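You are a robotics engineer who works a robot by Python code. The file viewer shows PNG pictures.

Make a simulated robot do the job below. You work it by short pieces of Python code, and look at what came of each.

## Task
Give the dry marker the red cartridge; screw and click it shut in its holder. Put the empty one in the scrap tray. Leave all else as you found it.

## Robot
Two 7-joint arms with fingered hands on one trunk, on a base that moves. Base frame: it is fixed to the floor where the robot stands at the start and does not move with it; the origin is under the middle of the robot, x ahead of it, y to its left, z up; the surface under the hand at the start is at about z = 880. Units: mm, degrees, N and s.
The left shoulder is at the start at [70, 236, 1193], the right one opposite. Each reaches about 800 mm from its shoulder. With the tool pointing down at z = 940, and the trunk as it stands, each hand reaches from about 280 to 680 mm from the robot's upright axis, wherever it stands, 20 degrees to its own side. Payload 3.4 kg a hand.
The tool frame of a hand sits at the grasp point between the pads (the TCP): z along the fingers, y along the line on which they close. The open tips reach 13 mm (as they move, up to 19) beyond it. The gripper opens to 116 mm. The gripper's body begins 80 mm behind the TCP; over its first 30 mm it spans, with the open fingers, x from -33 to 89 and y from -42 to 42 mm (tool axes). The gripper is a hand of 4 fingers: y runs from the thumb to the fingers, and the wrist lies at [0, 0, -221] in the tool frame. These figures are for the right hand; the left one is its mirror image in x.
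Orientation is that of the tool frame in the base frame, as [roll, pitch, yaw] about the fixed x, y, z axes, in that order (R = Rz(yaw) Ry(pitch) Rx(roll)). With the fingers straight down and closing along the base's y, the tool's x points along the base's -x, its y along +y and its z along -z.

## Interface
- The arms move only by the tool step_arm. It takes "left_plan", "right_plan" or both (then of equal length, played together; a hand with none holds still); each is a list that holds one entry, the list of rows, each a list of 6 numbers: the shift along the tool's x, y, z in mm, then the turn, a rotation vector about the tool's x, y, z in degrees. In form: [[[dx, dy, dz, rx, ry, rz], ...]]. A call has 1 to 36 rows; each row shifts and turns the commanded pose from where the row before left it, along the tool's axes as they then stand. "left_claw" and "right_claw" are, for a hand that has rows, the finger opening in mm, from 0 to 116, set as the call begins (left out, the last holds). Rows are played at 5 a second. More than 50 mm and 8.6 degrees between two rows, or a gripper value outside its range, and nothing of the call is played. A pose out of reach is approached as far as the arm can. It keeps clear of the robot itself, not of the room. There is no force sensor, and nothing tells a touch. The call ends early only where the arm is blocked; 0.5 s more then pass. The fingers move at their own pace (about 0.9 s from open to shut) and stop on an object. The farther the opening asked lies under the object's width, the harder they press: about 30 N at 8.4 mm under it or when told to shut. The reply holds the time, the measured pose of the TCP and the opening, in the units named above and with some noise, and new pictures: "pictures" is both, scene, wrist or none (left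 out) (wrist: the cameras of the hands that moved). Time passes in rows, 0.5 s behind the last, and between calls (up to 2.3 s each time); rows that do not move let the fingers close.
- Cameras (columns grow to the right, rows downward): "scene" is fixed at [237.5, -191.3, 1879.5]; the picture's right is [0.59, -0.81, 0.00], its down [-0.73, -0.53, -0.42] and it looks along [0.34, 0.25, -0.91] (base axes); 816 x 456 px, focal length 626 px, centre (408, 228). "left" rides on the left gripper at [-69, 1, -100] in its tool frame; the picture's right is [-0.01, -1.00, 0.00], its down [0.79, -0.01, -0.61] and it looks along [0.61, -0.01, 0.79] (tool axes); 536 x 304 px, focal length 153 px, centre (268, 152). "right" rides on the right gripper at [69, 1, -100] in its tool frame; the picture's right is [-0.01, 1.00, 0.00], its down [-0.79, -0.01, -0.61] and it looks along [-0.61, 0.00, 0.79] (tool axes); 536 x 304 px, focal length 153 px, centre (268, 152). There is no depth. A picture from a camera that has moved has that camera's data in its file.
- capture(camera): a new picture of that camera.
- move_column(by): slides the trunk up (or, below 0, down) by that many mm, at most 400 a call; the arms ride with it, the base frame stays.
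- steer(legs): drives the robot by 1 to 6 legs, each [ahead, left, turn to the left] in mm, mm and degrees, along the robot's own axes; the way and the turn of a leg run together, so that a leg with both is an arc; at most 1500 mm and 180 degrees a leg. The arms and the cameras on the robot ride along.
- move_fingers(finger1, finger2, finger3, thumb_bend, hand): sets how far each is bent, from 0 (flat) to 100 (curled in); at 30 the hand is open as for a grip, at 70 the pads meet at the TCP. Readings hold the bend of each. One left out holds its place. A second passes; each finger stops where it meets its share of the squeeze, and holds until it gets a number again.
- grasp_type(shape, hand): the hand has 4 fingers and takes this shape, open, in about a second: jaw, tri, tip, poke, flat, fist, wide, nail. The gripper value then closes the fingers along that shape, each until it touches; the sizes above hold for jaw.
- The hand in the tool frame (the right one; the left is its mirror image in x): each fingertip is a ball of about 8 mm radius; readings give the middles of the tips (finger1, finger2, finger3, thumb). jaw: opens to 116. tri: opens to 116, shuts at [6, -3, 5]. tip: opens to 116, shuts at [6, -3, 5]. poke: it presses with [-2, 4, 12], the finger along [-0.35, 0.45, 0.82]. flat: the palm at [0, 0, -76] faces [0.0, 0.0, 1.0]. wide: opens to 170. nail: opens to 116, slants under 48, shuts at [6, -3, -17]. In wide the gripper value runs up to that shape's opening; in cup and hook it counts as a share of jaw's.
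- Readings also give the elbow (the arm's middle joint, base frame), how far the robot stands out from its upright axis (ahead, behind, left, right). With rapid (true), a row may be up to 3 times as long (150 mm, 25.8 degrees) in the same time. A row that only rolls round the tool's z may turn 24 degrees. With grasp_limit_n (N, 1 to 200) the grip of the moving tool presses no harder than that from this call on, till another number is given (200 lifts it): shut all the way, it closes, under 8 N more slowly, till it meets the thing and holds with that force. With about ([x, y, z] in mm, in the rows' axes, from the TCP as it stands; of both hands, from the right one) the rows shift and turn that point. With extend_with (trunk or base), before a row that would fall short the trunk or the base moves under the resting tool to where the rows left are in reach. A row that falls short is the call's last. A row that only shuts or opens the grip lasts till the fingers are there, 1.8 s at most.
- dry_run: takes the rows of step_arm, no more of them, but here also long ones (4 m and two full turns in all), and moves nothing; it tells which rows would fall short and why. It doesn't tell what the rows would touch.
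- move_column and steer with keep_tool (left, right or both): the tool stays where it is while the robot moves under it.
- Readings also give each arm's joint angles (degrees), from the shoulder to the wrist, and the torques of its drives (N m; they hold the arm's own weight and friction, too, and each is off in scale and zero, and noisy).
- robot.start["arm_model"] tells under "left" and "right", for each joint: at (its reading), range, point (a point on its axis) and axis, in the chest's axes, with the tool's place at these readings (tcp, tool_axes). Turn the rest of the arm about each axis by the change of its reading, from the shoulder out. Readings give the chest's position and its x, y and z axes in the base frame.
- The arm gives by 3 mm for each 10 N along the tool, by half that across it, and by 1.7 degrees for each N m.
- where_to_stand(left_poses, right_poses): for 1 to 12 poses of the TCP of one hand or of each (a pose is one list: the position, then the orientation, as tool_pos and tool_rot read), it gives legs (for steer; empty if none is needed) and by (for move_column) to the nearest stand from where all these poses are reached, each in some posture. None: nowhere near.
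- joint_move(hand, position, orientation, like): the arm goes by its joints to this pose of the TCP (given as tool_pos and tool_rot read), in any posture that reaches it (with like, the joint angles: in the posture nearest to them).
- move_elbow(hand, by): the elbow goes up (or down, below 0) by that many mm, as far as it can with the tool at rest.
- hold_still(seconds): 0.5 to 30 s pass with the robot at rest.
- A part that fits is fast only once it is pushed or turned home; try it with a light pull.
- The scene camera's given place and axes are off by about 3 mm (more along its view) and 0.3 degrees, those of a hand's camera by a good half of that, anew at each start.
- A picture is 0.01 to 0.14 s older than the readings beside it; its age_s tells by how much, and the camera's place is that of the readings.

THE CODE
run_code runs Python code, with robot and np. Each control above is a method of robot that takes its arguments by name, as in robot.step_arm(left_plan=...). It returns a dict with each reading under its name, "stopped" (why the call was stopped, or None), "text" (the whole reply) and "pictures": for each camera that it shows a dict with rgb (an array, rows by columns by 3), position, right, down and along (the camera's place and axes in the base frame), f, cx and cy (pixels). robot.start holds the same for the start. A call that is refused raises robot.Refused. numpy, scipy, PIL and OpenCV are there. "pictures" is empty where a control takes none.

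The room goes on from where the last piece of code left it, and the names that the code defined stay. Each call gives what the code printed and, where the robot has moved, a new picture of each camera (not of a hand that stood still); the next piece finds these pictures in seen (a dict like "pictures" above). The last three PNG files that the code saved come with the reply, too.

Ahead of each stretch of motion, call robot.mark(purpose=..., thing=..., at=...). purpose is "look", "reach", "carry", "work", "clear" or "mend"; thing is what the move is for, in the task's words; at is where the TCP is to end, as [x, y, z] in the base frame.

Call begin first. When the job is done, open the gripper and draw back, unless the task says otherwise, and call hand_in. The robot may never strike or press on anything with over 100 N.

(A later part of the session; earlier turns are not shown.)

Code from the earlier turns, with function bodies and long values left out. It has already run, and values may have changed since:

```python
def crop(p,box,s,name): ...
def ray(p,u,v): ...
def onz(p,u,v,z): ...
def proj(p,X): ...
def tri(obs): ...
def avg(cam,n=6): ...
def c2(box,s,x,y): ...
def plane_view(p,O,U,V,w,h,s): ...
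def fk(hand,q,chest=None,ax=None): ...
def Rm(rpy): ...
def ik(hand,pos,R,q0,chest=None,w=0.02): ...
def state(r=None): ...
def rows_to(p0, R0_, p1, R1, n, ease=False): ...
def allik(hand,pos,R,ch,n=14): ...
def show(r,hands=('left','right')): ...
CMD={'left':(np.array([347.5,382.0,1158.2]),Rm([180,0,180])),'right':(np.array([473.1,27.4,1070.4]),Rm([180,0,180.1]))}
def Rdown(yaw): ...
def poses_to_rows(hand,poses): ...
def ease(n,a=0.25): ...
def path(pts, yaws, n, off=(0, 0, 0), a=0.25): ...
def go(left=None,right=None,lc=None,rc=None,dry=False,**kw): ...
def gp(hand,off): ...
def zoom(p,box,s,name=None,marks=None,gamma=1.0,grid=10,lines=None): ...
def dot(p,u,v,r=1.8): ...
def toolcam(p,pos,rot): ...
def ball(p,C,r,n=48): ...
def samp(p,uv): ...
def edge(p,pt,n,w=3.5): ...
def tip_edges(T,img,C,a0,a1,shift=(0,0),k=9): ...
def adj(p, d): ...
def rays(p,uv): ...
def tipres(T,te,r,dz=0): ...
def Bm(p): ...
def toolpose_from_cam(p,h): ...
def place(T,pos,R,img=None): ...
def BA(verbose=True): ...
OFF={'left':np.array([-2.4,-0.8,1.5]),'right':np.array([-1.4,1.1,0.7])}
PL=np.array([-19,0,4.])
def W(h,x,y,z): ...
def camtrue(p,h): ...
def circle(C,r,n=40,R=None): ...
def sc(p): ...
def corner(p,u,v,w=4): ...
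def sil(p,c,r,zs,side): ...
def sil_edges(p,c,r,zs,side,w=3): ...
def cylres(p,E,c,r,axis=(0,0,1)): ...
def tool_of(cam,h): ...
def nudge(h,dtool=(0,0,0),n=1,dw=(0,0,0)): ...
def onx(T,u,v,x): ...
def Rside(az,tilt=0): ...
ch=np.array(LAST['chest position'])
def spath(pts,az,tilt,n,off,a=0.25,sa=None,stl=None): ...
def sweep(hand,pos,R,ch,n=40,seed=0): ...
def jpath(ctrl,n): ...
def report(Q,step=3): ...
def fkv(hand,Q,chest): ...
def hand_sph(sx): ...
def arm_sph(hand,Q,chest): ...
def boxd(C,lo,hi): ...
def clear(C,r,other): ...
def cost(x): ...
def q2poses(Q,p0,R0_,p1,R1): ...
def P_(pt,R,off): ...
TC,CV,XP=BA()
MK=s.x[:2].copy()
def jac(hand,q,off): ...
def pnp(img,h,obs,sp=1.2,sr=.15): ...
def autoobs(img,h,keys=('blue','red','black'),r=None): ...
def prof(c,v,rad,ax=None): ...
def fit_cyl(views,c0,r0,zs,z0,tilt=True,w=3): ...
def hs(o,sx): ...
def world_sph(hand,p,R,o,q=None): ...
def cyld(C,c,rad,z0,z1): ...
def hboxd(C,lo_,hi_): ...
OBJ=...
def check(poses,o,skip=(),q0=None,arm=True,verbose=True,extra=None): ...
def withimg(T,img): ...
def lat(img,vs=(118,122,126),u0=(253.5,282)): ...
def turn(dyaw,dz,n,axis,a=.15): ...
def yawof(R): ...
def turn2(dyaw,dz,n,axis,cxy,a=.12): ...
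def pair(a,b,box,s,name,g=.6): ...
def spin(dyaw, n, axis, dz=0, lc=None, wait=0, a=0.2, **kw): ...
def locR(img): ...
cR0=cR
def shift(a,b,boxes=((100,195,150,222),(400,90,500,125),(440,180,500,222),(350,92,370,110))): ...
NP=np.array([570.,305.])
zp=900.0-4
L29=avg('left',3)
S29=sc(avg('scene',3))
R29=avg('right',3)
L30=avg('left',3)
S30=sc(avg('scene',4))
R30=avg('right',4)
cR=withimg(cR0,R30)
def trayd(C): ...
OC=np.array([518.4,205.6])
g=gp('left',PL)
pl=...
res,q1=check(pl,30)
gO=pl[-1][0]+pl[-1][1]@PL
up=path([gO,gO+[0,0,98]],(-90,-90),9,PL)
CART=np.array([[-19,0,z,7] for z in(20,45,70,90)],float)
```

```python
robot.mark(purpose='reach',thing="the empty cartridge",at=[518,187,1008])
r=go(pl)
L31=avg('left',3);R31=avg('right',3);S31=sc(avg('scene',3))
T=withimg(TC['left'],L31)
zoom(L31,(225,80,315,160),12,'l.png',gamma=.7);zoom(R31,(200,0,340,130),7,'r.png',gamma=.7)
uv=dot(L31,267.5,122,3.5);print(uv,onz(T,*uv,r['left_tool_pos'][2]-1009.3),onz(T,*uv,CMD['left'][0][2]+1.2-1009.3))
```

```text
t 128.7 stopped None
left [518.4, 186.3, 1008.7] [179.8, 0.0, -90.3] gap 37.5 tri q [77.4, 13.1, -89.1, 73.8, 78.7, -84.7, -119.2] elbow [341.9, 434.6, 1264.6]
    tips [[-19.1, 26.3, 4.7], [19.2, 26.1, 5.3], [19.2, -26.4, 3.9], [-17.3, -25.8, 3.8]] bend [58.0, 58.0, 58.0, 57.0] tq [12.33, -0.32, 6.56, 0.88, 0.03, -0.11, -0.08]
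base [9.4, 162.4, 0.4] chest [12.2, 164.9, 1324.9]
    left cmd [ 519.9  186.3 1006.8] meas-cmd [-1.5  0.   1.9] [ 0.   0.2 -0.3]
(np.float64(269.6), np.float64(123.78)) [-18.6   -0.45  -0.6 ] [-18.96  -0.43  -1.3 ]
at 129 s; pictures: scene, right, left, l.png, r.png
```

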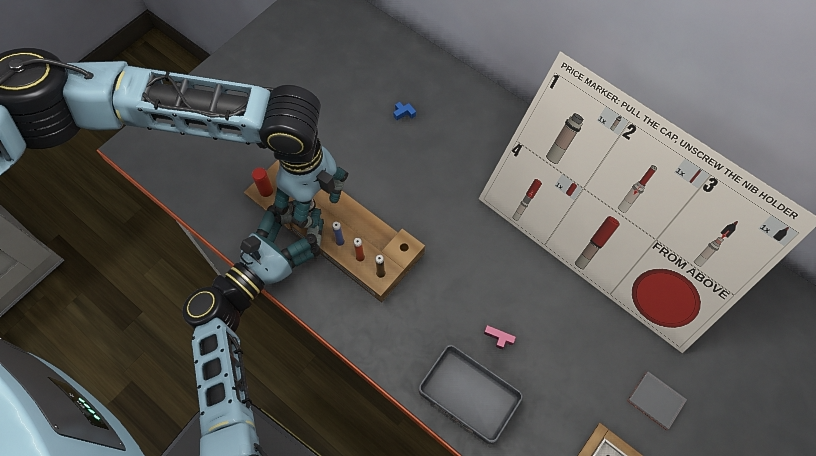

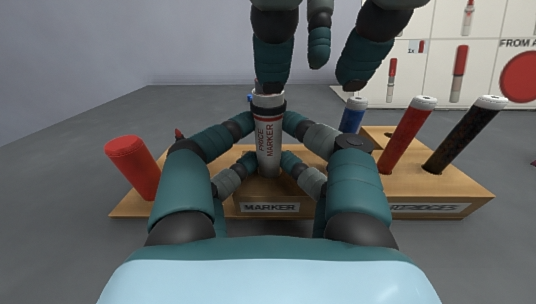

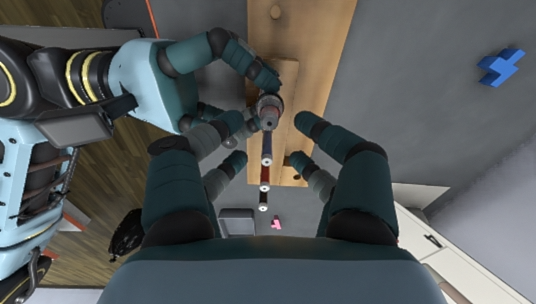

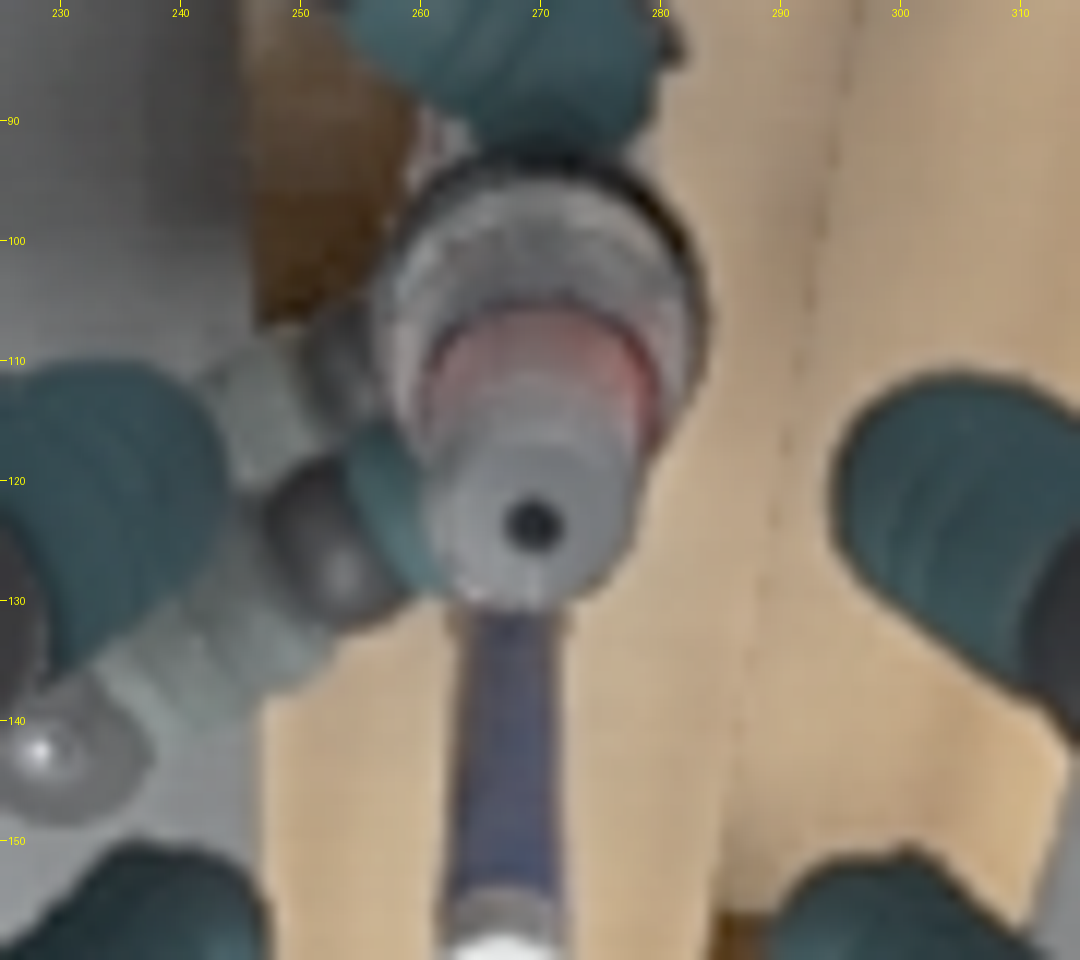

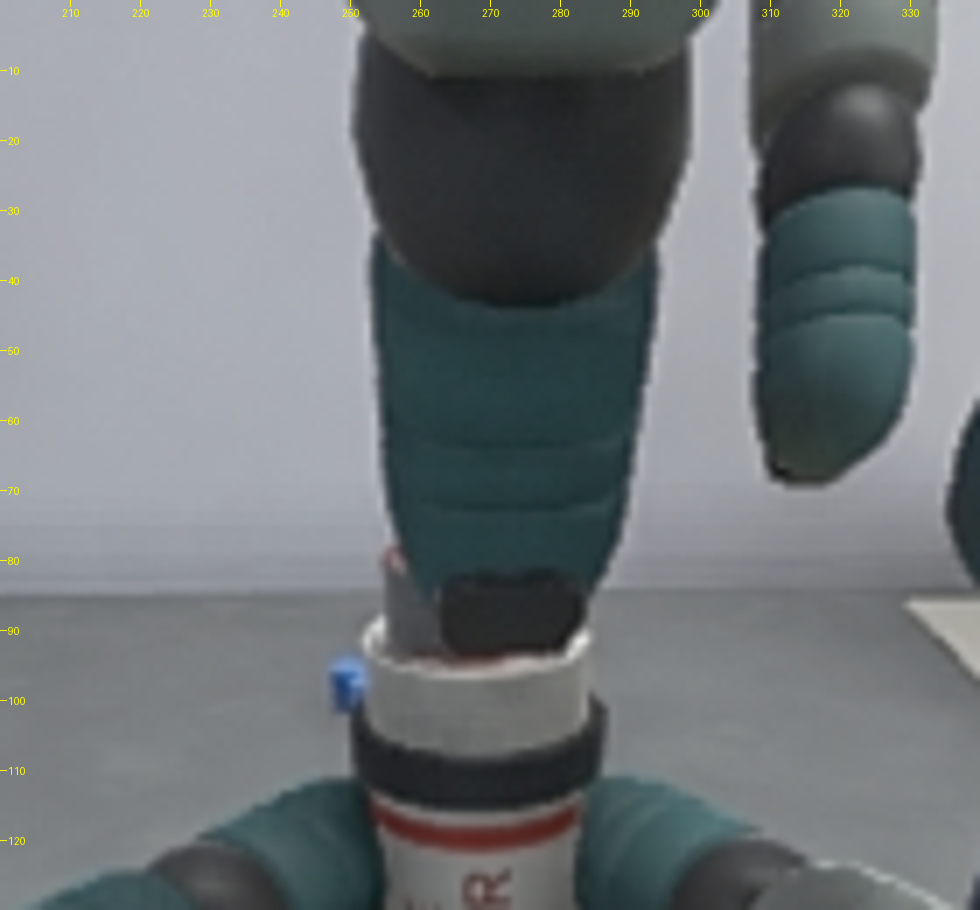

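```python
pl=nudge('left',(0,-0.4,0.9));pl+=[pl[-1]]*6
r=go(pl,lc=0)
OLDGRIP=(CMD['left'][0].copy(),CMD['left'][1].copy())
L32=avg('left',3);R32=avg('right',2)
robot.mark(purpose='work',thing="draw the empty cartridge out of the barrel",at=[518,187,1105])
r=go(nudge('left',dw=(0,0,16),n=4));show(r,['right'])
L33=avg('left',3);R33=avg('right',3)
pair(L32,L33,(235,80,305,160),10,'l.png',.7);pair(R32,R33,(220,0,320,130),7,'r.png',.7)
```

```text
t 131.4 stopped None
left [518.3, 186.3, 1008.1] [179.8, 0.0, -90.3] gap 9.6 tri q [77.3, 13.0, -89.1, 73.4, 78.7, -84.6, -119.5] elbow [341.9, 434.6, 1264.6]
    tips [[-19.7, 10.4, 4.2], [19.1, 2.0, 2.2], [19.3, -7.8, 4.0], [-17.2, -12.7, 2.6]] bend [69.0, 73.0, 71.0, 66.0] tq [13.28, -0.22, 6.81, 0.39, -0.07, 0.01, -0.06]
base [9.4, 162.4, 0.4] chest [12.1, 164.9, 1324.9]
    left cmd [ 520.3  186.3 1005.9] meas-cmd [-2.   0.   2.2] [ 0.   0.2 -0.3]
t 132.9 stopped None
left [519.0, 187.0, 1022.7] [179.9, 0.0, -90.3] gap 9.6 tri q [78.5, 13.6, -88.1, 74.9, 79.4, -86.3, -118.9] elbow [346.0, 437.3, 1270.4]
    tips [[-19.7, 10.4, 4.2], [19.1, 2.0, 2.2], [19.3, -7.8, 4.0], [-17.2, -12.7, 2.6]] bend [69.0, 73.0, 71.0, 66.0] tq [13.33, -0.66, 6.8, 0.36, 0.09, -0.16, -0.07]
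base [9.4, 162.4, 0.4] chest [12.1, 164.9, 1324.9]
    left cmd [ 520.3  186.3 1021.9] meas-cmd [-1.3  0.7  0.8] [ 0.   0.1 -0.3]
t 132.9 stopped None
right [516.6, 203.0, 947.0] [117.4, -89.9, 59.4] gap 18.6 wide q [6.9, -7.0, -54.8, 64.2, 81.9, 59.5, 18.6] elbow [130.2, -15.9, 1060.9]
    tips [[19.4, 14.1, 4.4], [-19.0, 13.8, 4.0], [-19.7, -14.3, 2.6], [17.8, -15.2, 4.6]] bend [66.0, 66.0, 66.0, 64.0] tq [4.65, -6.2, -1.0, 3.7, -0.44, 0.29, 0.08]
base [9.4, 162.4, 0.4] chest [12.1, 164.9, 1324.9]
at 133 s; pictures: scene, left, l.png, r.png
```

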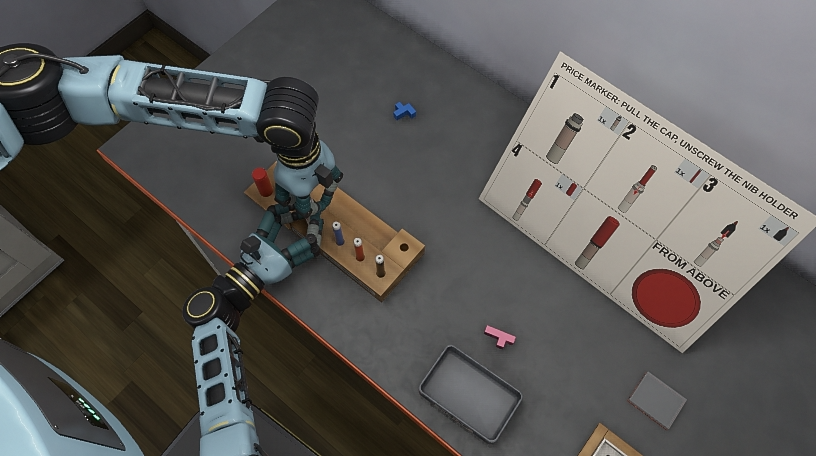

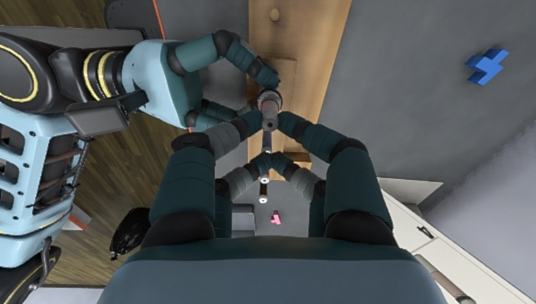

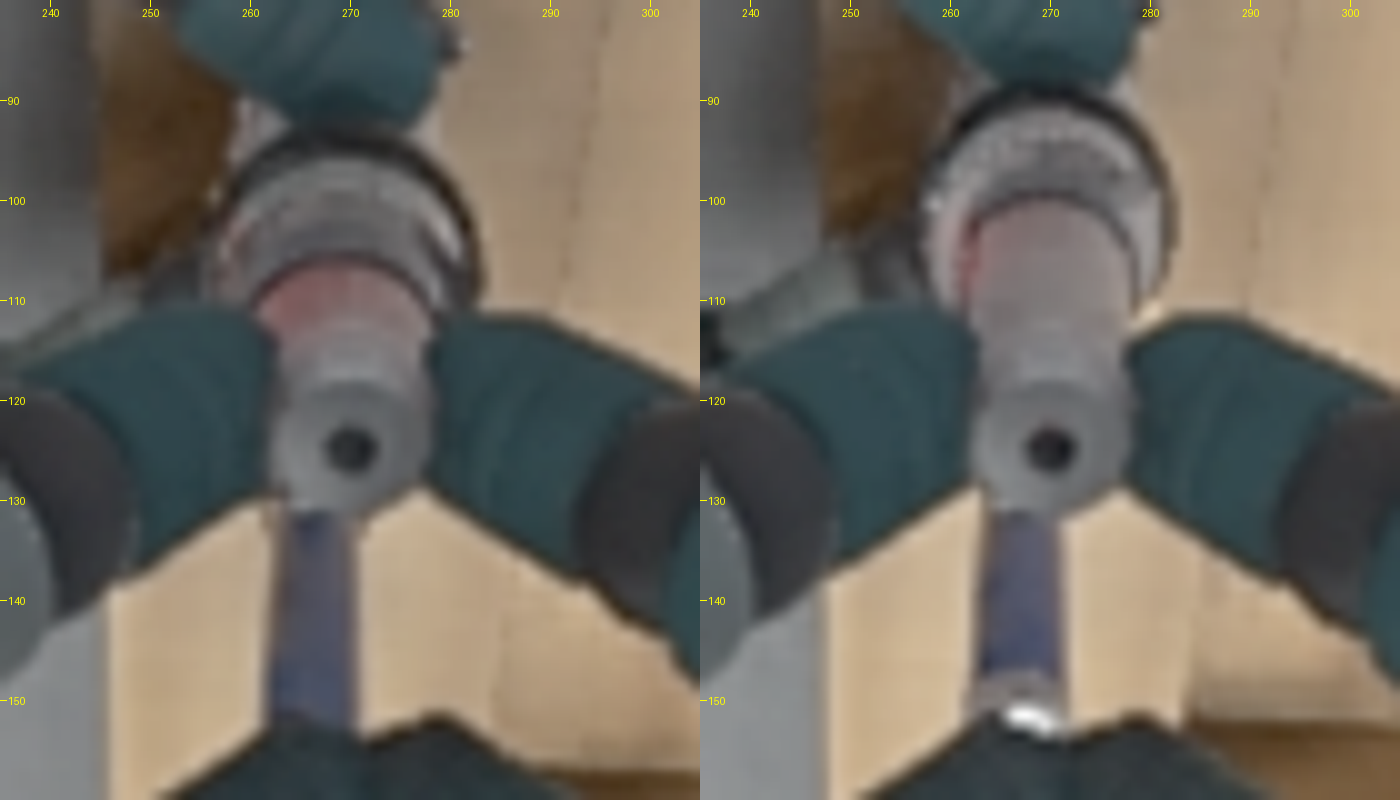

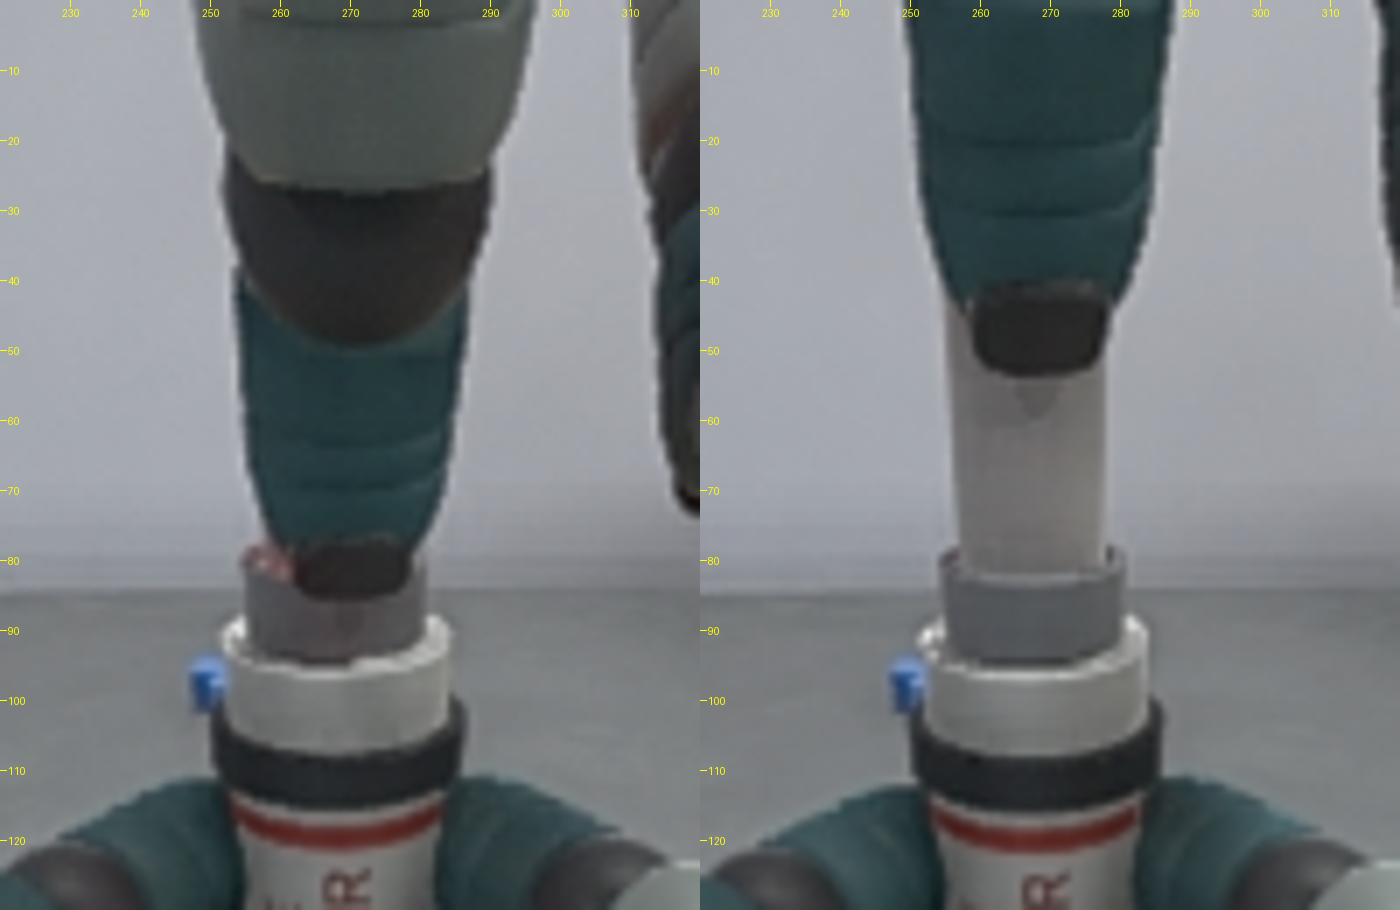

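```python
p0,R_=CMD['left'];r=go([(p0+np.array([-0.8,0,78.])*s,R_) for s in ease(8)])
L34=avg('left',4);R34=avg('right',4);S34=sc(avg('scene',4))
zoom(R34,(215,0,325,130),8,'r.png',gamma=.7);zoom(L34,(235,55,305,145),12,'l.png',gamma=.7);zoom(S34,(270,150,350,230),12,'s.png',gamma=.7)
```

```text
t 135.0 stopped None
left [517.8, 186.6, 1102.1] [179.9, 0.0, -90.3] gap 9.6 tri q [87.2, 14.4, -85.5, 77.4, 86.5, -93.1, -117.6] elbow [348.4, 442.6, 1311.3]
    tips [[-19.7, 10.4, 4.2], [19.1, 2.0, 2.2], [19.3, -7.8, 4.0], [-17.2, -12.7, 2.6]] bend [69.0, 73.0, 71.0, 66.0] tq [13.23, 0.81, 6.64, 0.02, 0.19, -0.1, -0.08]
base [9.4, 162.4, 0.4] chest [13.1, 164.6, 1321.7]
    left cmd [ 519.5  186.3 1099.9] meas-cmd [-1.7  0.3  2.2] [ 0.   0.1 -0.3]
at 135 s; pictures: scene, right, left, r.png, l.png, s.png
```

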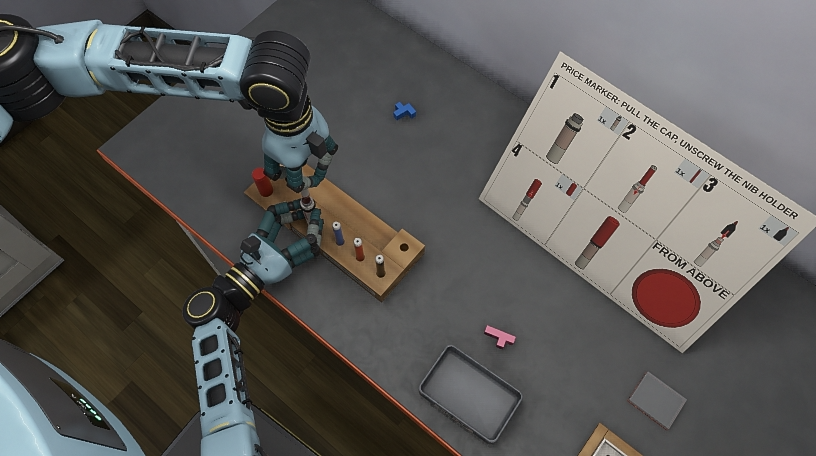

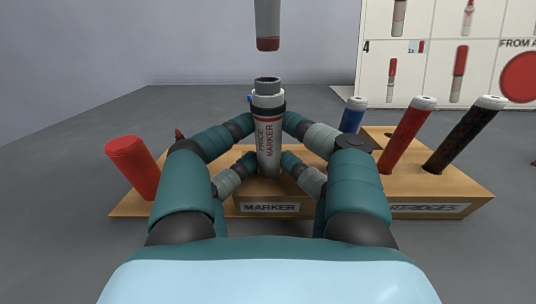

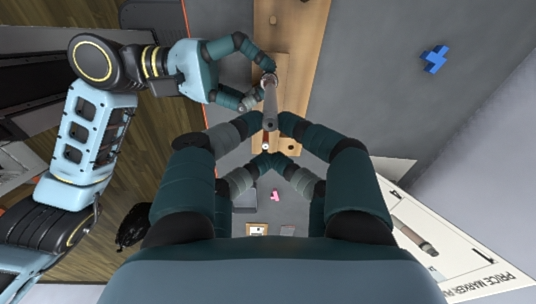

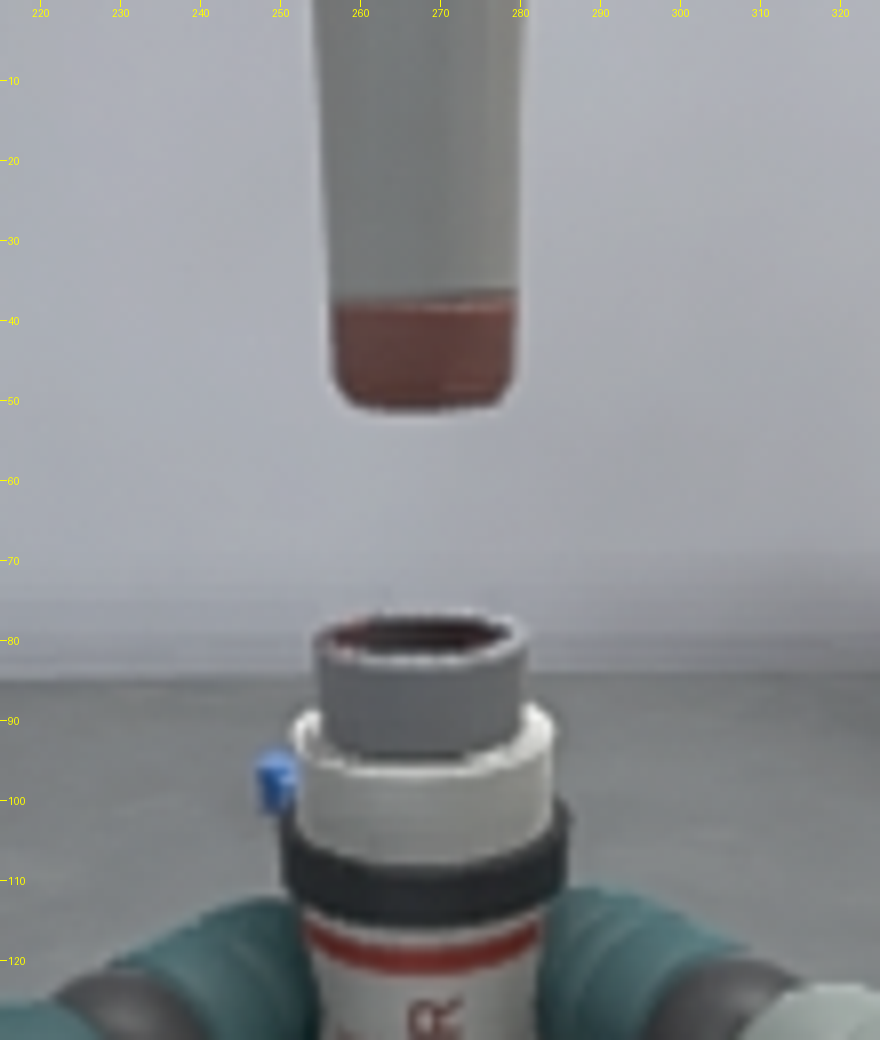

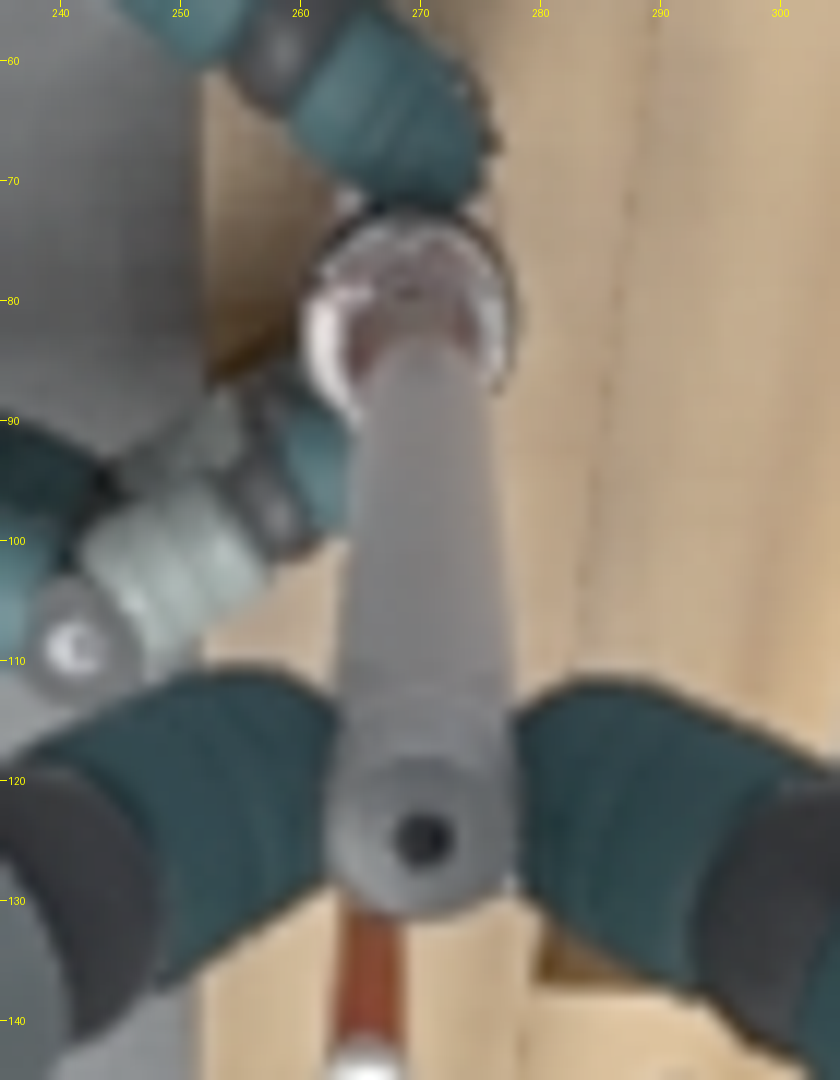

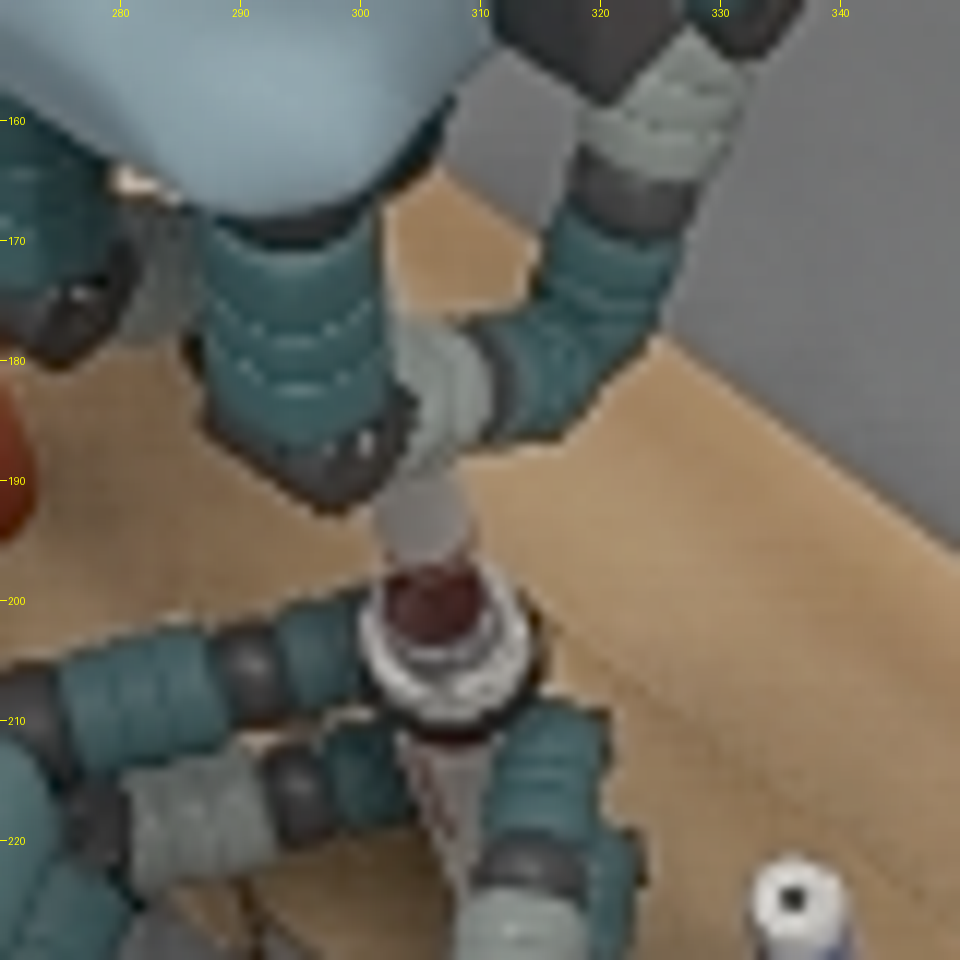

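```python
OLDUP=(CMD['left'][0].copy(),CMD['left'][1].copy())
OBJ['marker']=lambda C:np.minimum(cyld(C,MK,12,885,989),cyld(C,MK,8,980,995))
az,tl=-83,30
Rt=Rside(az,tl);foot=np.array([444,-210,888]);pin=foot-Rt[:,2]*88.5
g=gp('left',PL)
car=spath([g,W('left',500,130,1103),W('left',455,-35,1040),W('left',*(pin+[0,10,35])),W('left',*pin)],(-90,az),(90,tl),21,PL,a=.25,stl=lambda s:min(1,s/.85))
res,q2=check(car,8,extra=CART);go(car,dry=True);print(pin)
robot.mark(purpose='carry',thing="the empty cartridge, to the scrap tray",at=[float(x) for x in car[-1][0].round(0)])
r=go(car);show(r,['right'])
L35=avg('left',3);S35=sc(avg('scene',3));R35=avg('right',2)
zoom(L35,(130,0,410,200),5,'l.png',gamma=.7);zoom(S35,(360,270,560,456),6,'s.png',gamma=.7)
```

```text
{'ik_err': (-0.0, 16), 'H': (30.0, 0), 'blue': (28.9, 3), 'red': (32.4, 4), 'black': (31.1, 6), 'cap': (126.8, 0), 'marker': (10.7, 0), 'block': (57.7, 20), 'plate': (71.5, 20), 'table': (3.2, 20), 'nib': (133.5, 0), 'tray': (21.1, 20)} q end [  46.  -13.  -80.   51.   84.  -24. -136.]
left_plan 21 max step 24.8 4.2
every row is in reach
left fingertips at the last pose, as now bent (base frame): [[425.0, -135.0, 932.0], [435.0, -151.0, 966.0], [445.0, -151.0, 966.0], [446.0, -132.0, 934.0]]
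[ 434.66 -133.93  932.25]
t 140.4 stopped None
left [435.1, -140.9, 951.1] [179.4, -60.1, -82.8] gap 9.6 tri q [45.2, -15.0, -78.2, 48.5, 84.5, -25.4, -139.2] elbow [263.4, 302.2, 1142.6]
    tips [[-19.7, 10.4, 4.2], [19.1, 2.0, 2.2], [19.3, -7.8, 4.0], [-17.2, -12.7, 2.6]] bend [69.0, 73.0, 71.0, 66.0] tq [9.79, -6.43, 4.79, 3.58, 0.43, 0.3, -0.06]
base [9.4, 162.4, 0.4] chest [11.7, 163.6, 1323.9]
    left cmd [ 436.9  -140.22  949.5 ] meas-cmd [-1.8  -0.68  1.6 ] [-0.14  0.28 -0.32]
t 140.4 stopped None
right [516.0, 205.0, 947.5] [131.5, -89.8, 45.2] gap 18.6 wide q [7.0, -6.9, -55.0, 64.6, 82.2, 59.5, 18.3] elbow [127.1, -14.1, 1057.7]
    tips [[19.4, 14.1, 4.4], [-19.0, 13.8, 4.0], [-19.7, -14.3, 2.6], [19.2, -14.5, 2.6]] bend [66.0, 66.0, 66.0, 64.0] tq [4.66, -6.95, -0.9, 4.03, -0.54, 0.38, 0.03]
base [9.4, 162.4, 0.4] chest [11.7, 163.6, 1323.9]
at 140 s; pictures: scene, right, left, l.png, s.png
```

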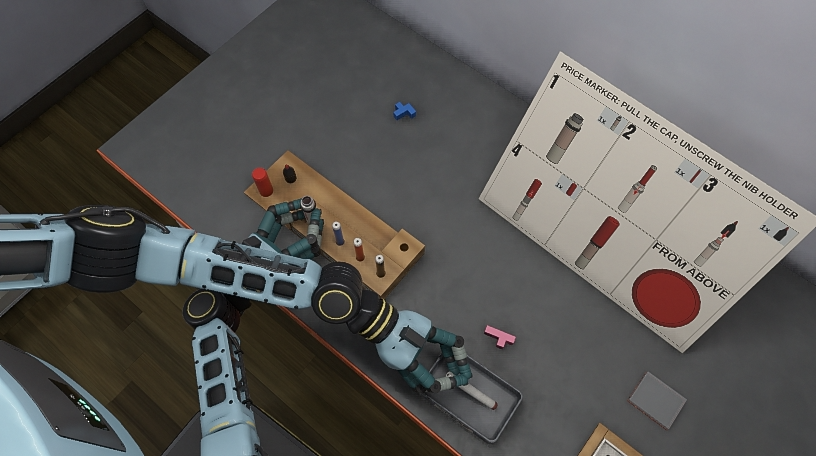

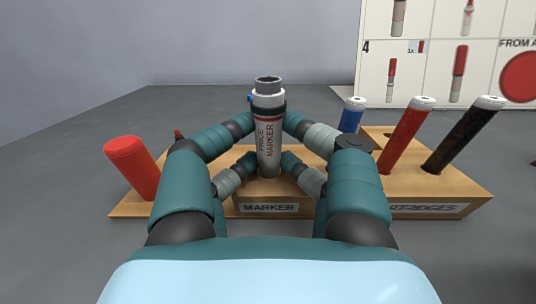

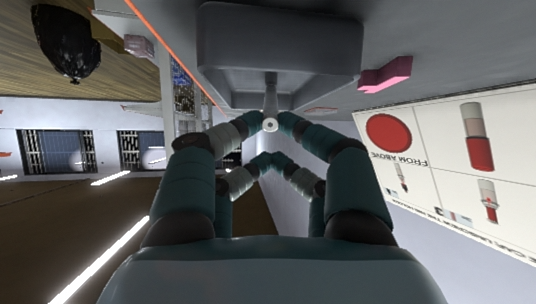

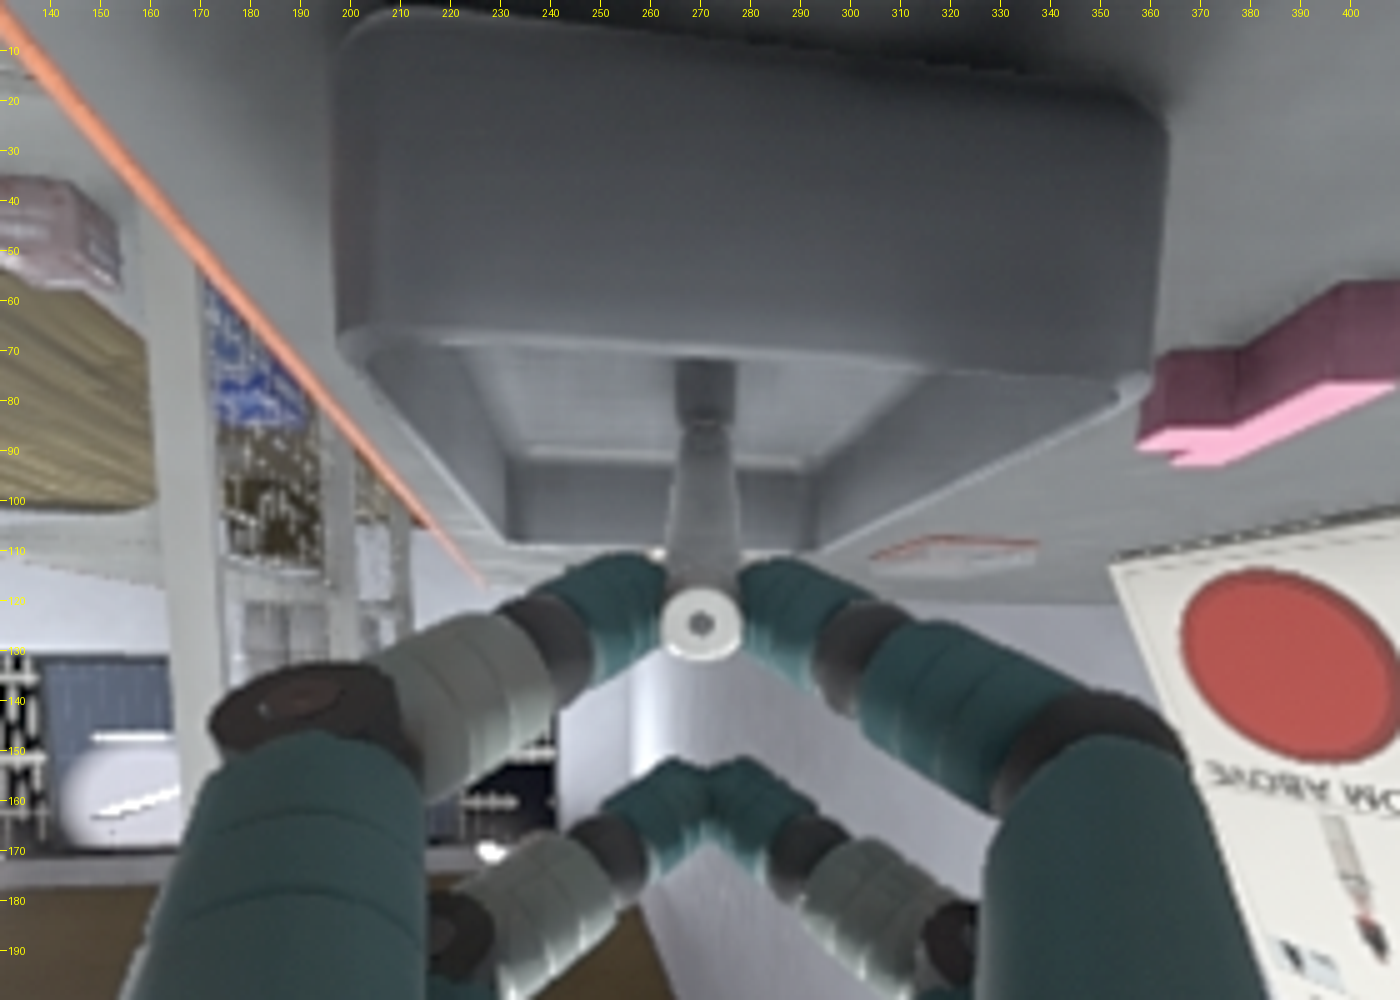

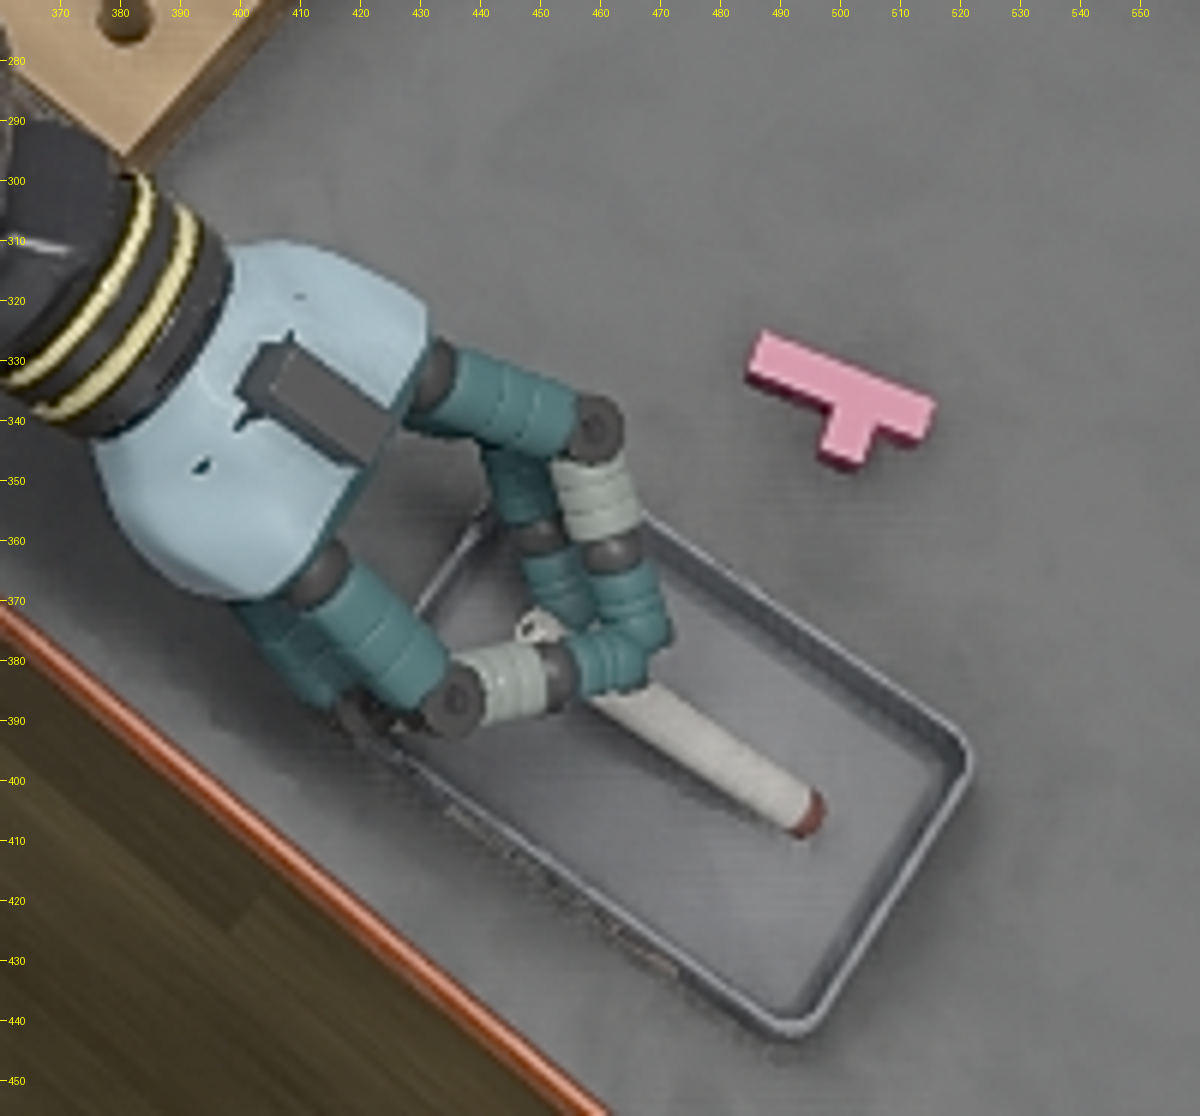

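```python
pl=nudge('left',dw=(0,0,-12),n=3);check(pl,26)
r=go(pl)
robot.mark(purpose='clear',thing="the empty cartridge in the scrap tray",at=[436,-140,939])
r=go([CMD['left']],lc=27)
S36=sc(avg('scene',3));zoom(S36,(360,270,560,456),6,'s.png',gamma=.7)
# plan the way to the red cartridge
RED=XP['red'][:2]
for yw in(-45,-35,-28,-20,-10,0,12,20,28):
    R=Rdown(yw);ps=[(W('left',*RED,z)-R@PL,R) for z in(976,985,1000)]
    res,_=check(ps,27,arm=False,verbose=False);print(yw,{k:round(min(v),1) for k,v in res.items() if k in('H','blue','black','marker')})
```

```text
{'ik_err': (-0.0, 2), 'H': (39.0, 2), 'blue': (94.4, 2), 'red': (70.3, 2), 'black': (58.7, 2), 'cap': (224.5, 2), 'marker': (130.9, 2), 'block': (55.1, 2), 'plate': (65.0, 2), 'table': (27.5, 2), 'nib': (255.7, 2), 'tray': (8.5, 2)} q end [  44.  -15.  -78.   47.   86.  -25. -142.]
t 141.8 stopped None
left [436.2, -139.7, 938.2] [179.3, -60.1, -82.8] gap 9.5 tri q [46.4, -15.7, -81.6, 45.4, 92.7, -23.3, -144.6] elbow [269.2, 302.8, 1147.6]
    tips [[-19.7, 10.4, 4.2], [19.1, 2.0, 2.2], [19.3, -7.8, 4.0], [-17.2, -12.7, 2.6]] bend [69.0, 73.0, 71.0, 66.0] tq [8.58, -6.35, 3.65, 2.99, 0.2, 0.24, -0.02]
base [9.4, 162.4, 0.4] chest [11.2, 163.2, 1320.9]
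    left cmd [ 436.9  -140.22  937.5 ] meas-cmd [-0.7   0.52  0.7 ] [-0.14  0.33 -0.41]
t 143.2 stopped None
left [436.1, -140.1, 937.8] [179.4, -60.0, -82.6] gap 26.9 tri q [46.4, -15.8, -81.8, 45.3, 92.5, -23.3, -144.3] elbow [266.1, 298.7, 1147.6]
    tips [[-19.2, 21.0, 4.1], [19.0, 20.9, 5.1], [18.3, -21.0, 5.3], [-18.5, -21.6, 5.4]] bend [61.0, 61.0, 61.0, 61.0] tq [9.4, -5.81, 4.31, 3.62, 0.36, 0.31, -0.06]
base [9.4, 162.4, 0.4] chest [11.3, 163.0, 1320.8]
    left cmd [ 436.9  -140.22  937.5 ] meas-cmd [-0.8   0.12  0.3 ] [-0.04  0.3  -0.12]
-45 {'H': np.float64(52.7), 'blue': np.float64(15.1), 'black': np.float64(-1.5), 'marker': np.float64(60.9)}
-35 {'H': np.float64(49.2), 'blue': np.float64(10.8), 'black': np.float64(3.8), 'marker': np.float64(55.3)}
-28 {'H': np.float64(46.8), 'blue': np.float64(8.1), 'black': np.float64(8.2), 'marker': np.float64(52.1)}
-20 {'H': np.float64(43.9), 'blue': np.float64(5.6), 'black': np.float64(5.6), 'marker': np.float64(49.2)}
-10 {'H': np.float64(40.5), 'blue': np.float64(3.6), 'black': np.float64(3.7), 'marker': np.float64(47.1)}
0 {'H': np.float64(38.0), 'blue': np.float64(3.4), 'black': np.float64(3.3), 'marker': np.float64(46.8)}
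12 {'H': np.float64(35.2), 'blue': np.float64(5.3), 'black': np.float64(5.2), 'marker': np.float64(44.3)}
20 {'H': np.float64(33.8), 'blue': np.float64(7.7), 'black': np.float64(7.6), 'marker': np.float64(39.7)}
28 {'H': np.float64(33.2), 'blue': np.float64(4.0), 'black': np.float64(10.7), 'marker': np.float64(36.4)}
at 143 s; pictures: scene, left, s.png
```

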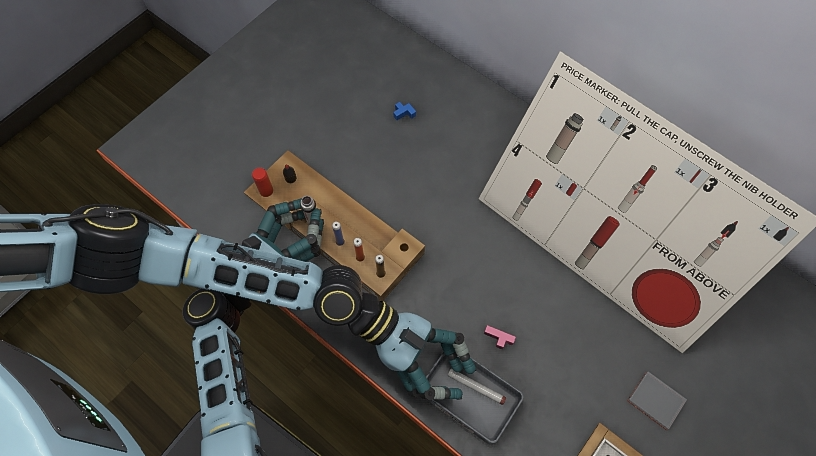

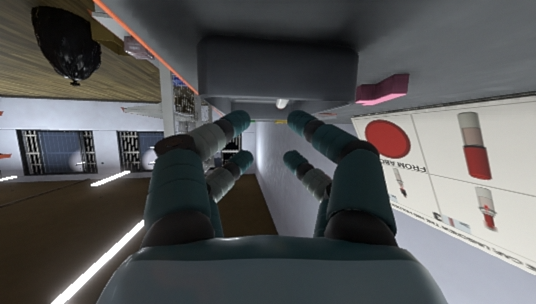

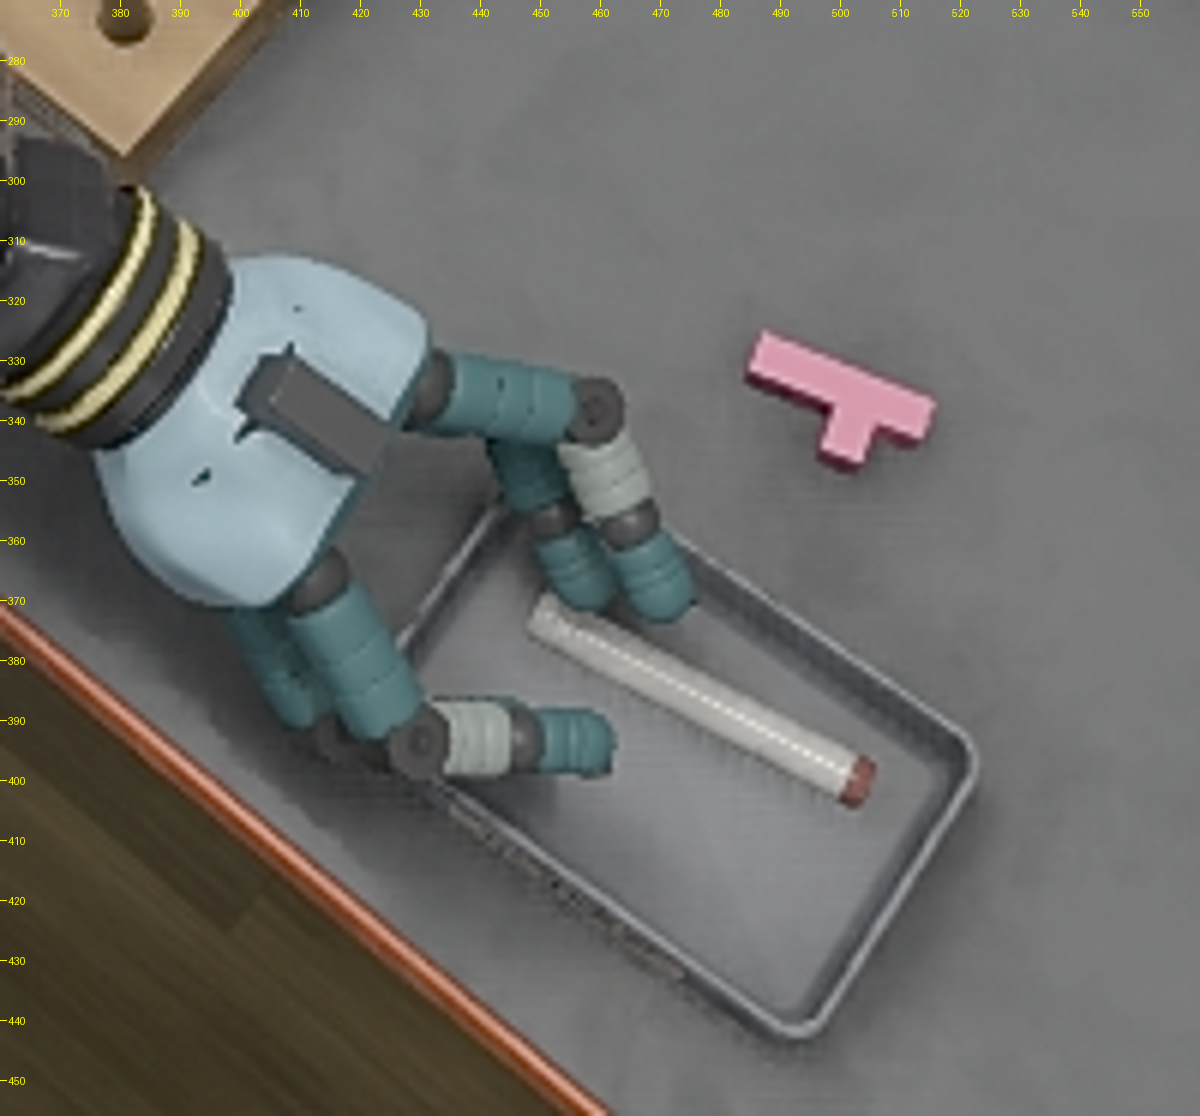

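```python
g=gp('left',PL);OFF['left']=np.array([-1.5,0.3,1.4])
pts=[g,g+[0,12,45],W('left',470,0,1035),W('left',508,88,1030),W('left',*RED,1008),W('left',*RED,992)]
pl=spath(pts,(az,-28),(tl,90),19,PL,a=.2,stl=lambda s:min(1,s/.85),sa=lambda s:min(1,s/.9))
pl+=path([W('left',*RED,992),W('left',*RED,976.5)],(-28,-28),4,PL)
check(pl,27);go(pl,dry=True)
robot.mark(purpose='reach',thing="the red cartridge",at=[531,91,980])
r=go(pl)
L37=avg('left',4);R37=avg('right',3);S37=sc(avg('scene',3))
T=withimg(TC['left'],L37)
uv=dot(L37,268,124,3.5);print(uv,onz(T,*uv,r['left_tool_pos'][2]-981.8),onz(T,*uv,CMD['left'][0][2]+1.4-981.8))
cL,aL,RL=pnp(L37,'left',{'red':uv,'blue':dot(L37,*proj(camtrue(L37,'left')[0],XP['blue']),3.5)});print(aL,aL-CMD['left'][0],RL.T@(XP['red']-aL))
zoom(L37,(170,50,370,190),7,'l.png',gamma=.7,marks=[proj(cL,XP[k]) for k in XP]);zoom(R37,(330,40,530,180),7,'r.png',gamma=.7)
```

```text
{'ik_err': (-0.0, 1), 'H': (44.8, 0), 'blue': (8.3, 22), 'red': (5.5, 21), 'black': (8.4, 22), 'cap': (176.5, 22), 'marker': (52.4, 22), 'block': (51.5, 22), 'plate': (72.8, 0), 'table': (38.8, 0), 'nib': (174.7, 22), 'tray': (14.1, 0)} q end [ 68. -12. -74.  43.  61. -87. -66.]
left_plan 23 max step 23.7 5.8
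every row is in reach
left fingertips at the last pose, as now bent (base frame): [[504.0, 82.0, 976.0], [538.0, 64.0, 975.0], [557.0, 101.0, 975.0], [524.0, 119.0, 975.0]]
t 148.4 stopped None
left [532.2, 92.1, 979.5] [179.8, 0.1, -27.9] gap 27.4 tri q [73.8, -11.8, -86.7, 41.7, 74.5, -82.6, -64.1] elbow [332.8, 316.8, 1253.8]
    tips [[-19.2, 21.0, 4.1], [19.0, 20.9, 5.1], [18.9, -20.3, 3.0], [-18.5, -21.6, 5.4]] bend [61.0, 61.0, 61.0, 60.0] tq [12.27, -1.25, 4.5, 1.11, 0.1, -0.14, -0.01]
base [9.4, 162.4, 0.4] chest [12.5, 163.9, 1320.2]
    left cmd [532.19  90.82 979.1 ] meas-cmd [0.01 1.28 0.4 ] [-0.13  0.18  0.1 ]
(np.float64(266.16), np.float64(122.38)) [-20.52   2.01  -2.3 ] [-20.02   2.02  -1.3 ]
pnp [-1.14  1.1  -0.6  -0.01 -0.    0.01] {'red': [0.0, -0.0], 'blue': [-0.0, -0.1]}
[532.95  92.17 979.63] [0.75 1.35 0.53] [-20.49   1.99  -2.24]
at 148 s; pictures: scene, left, l.png, r.png
```

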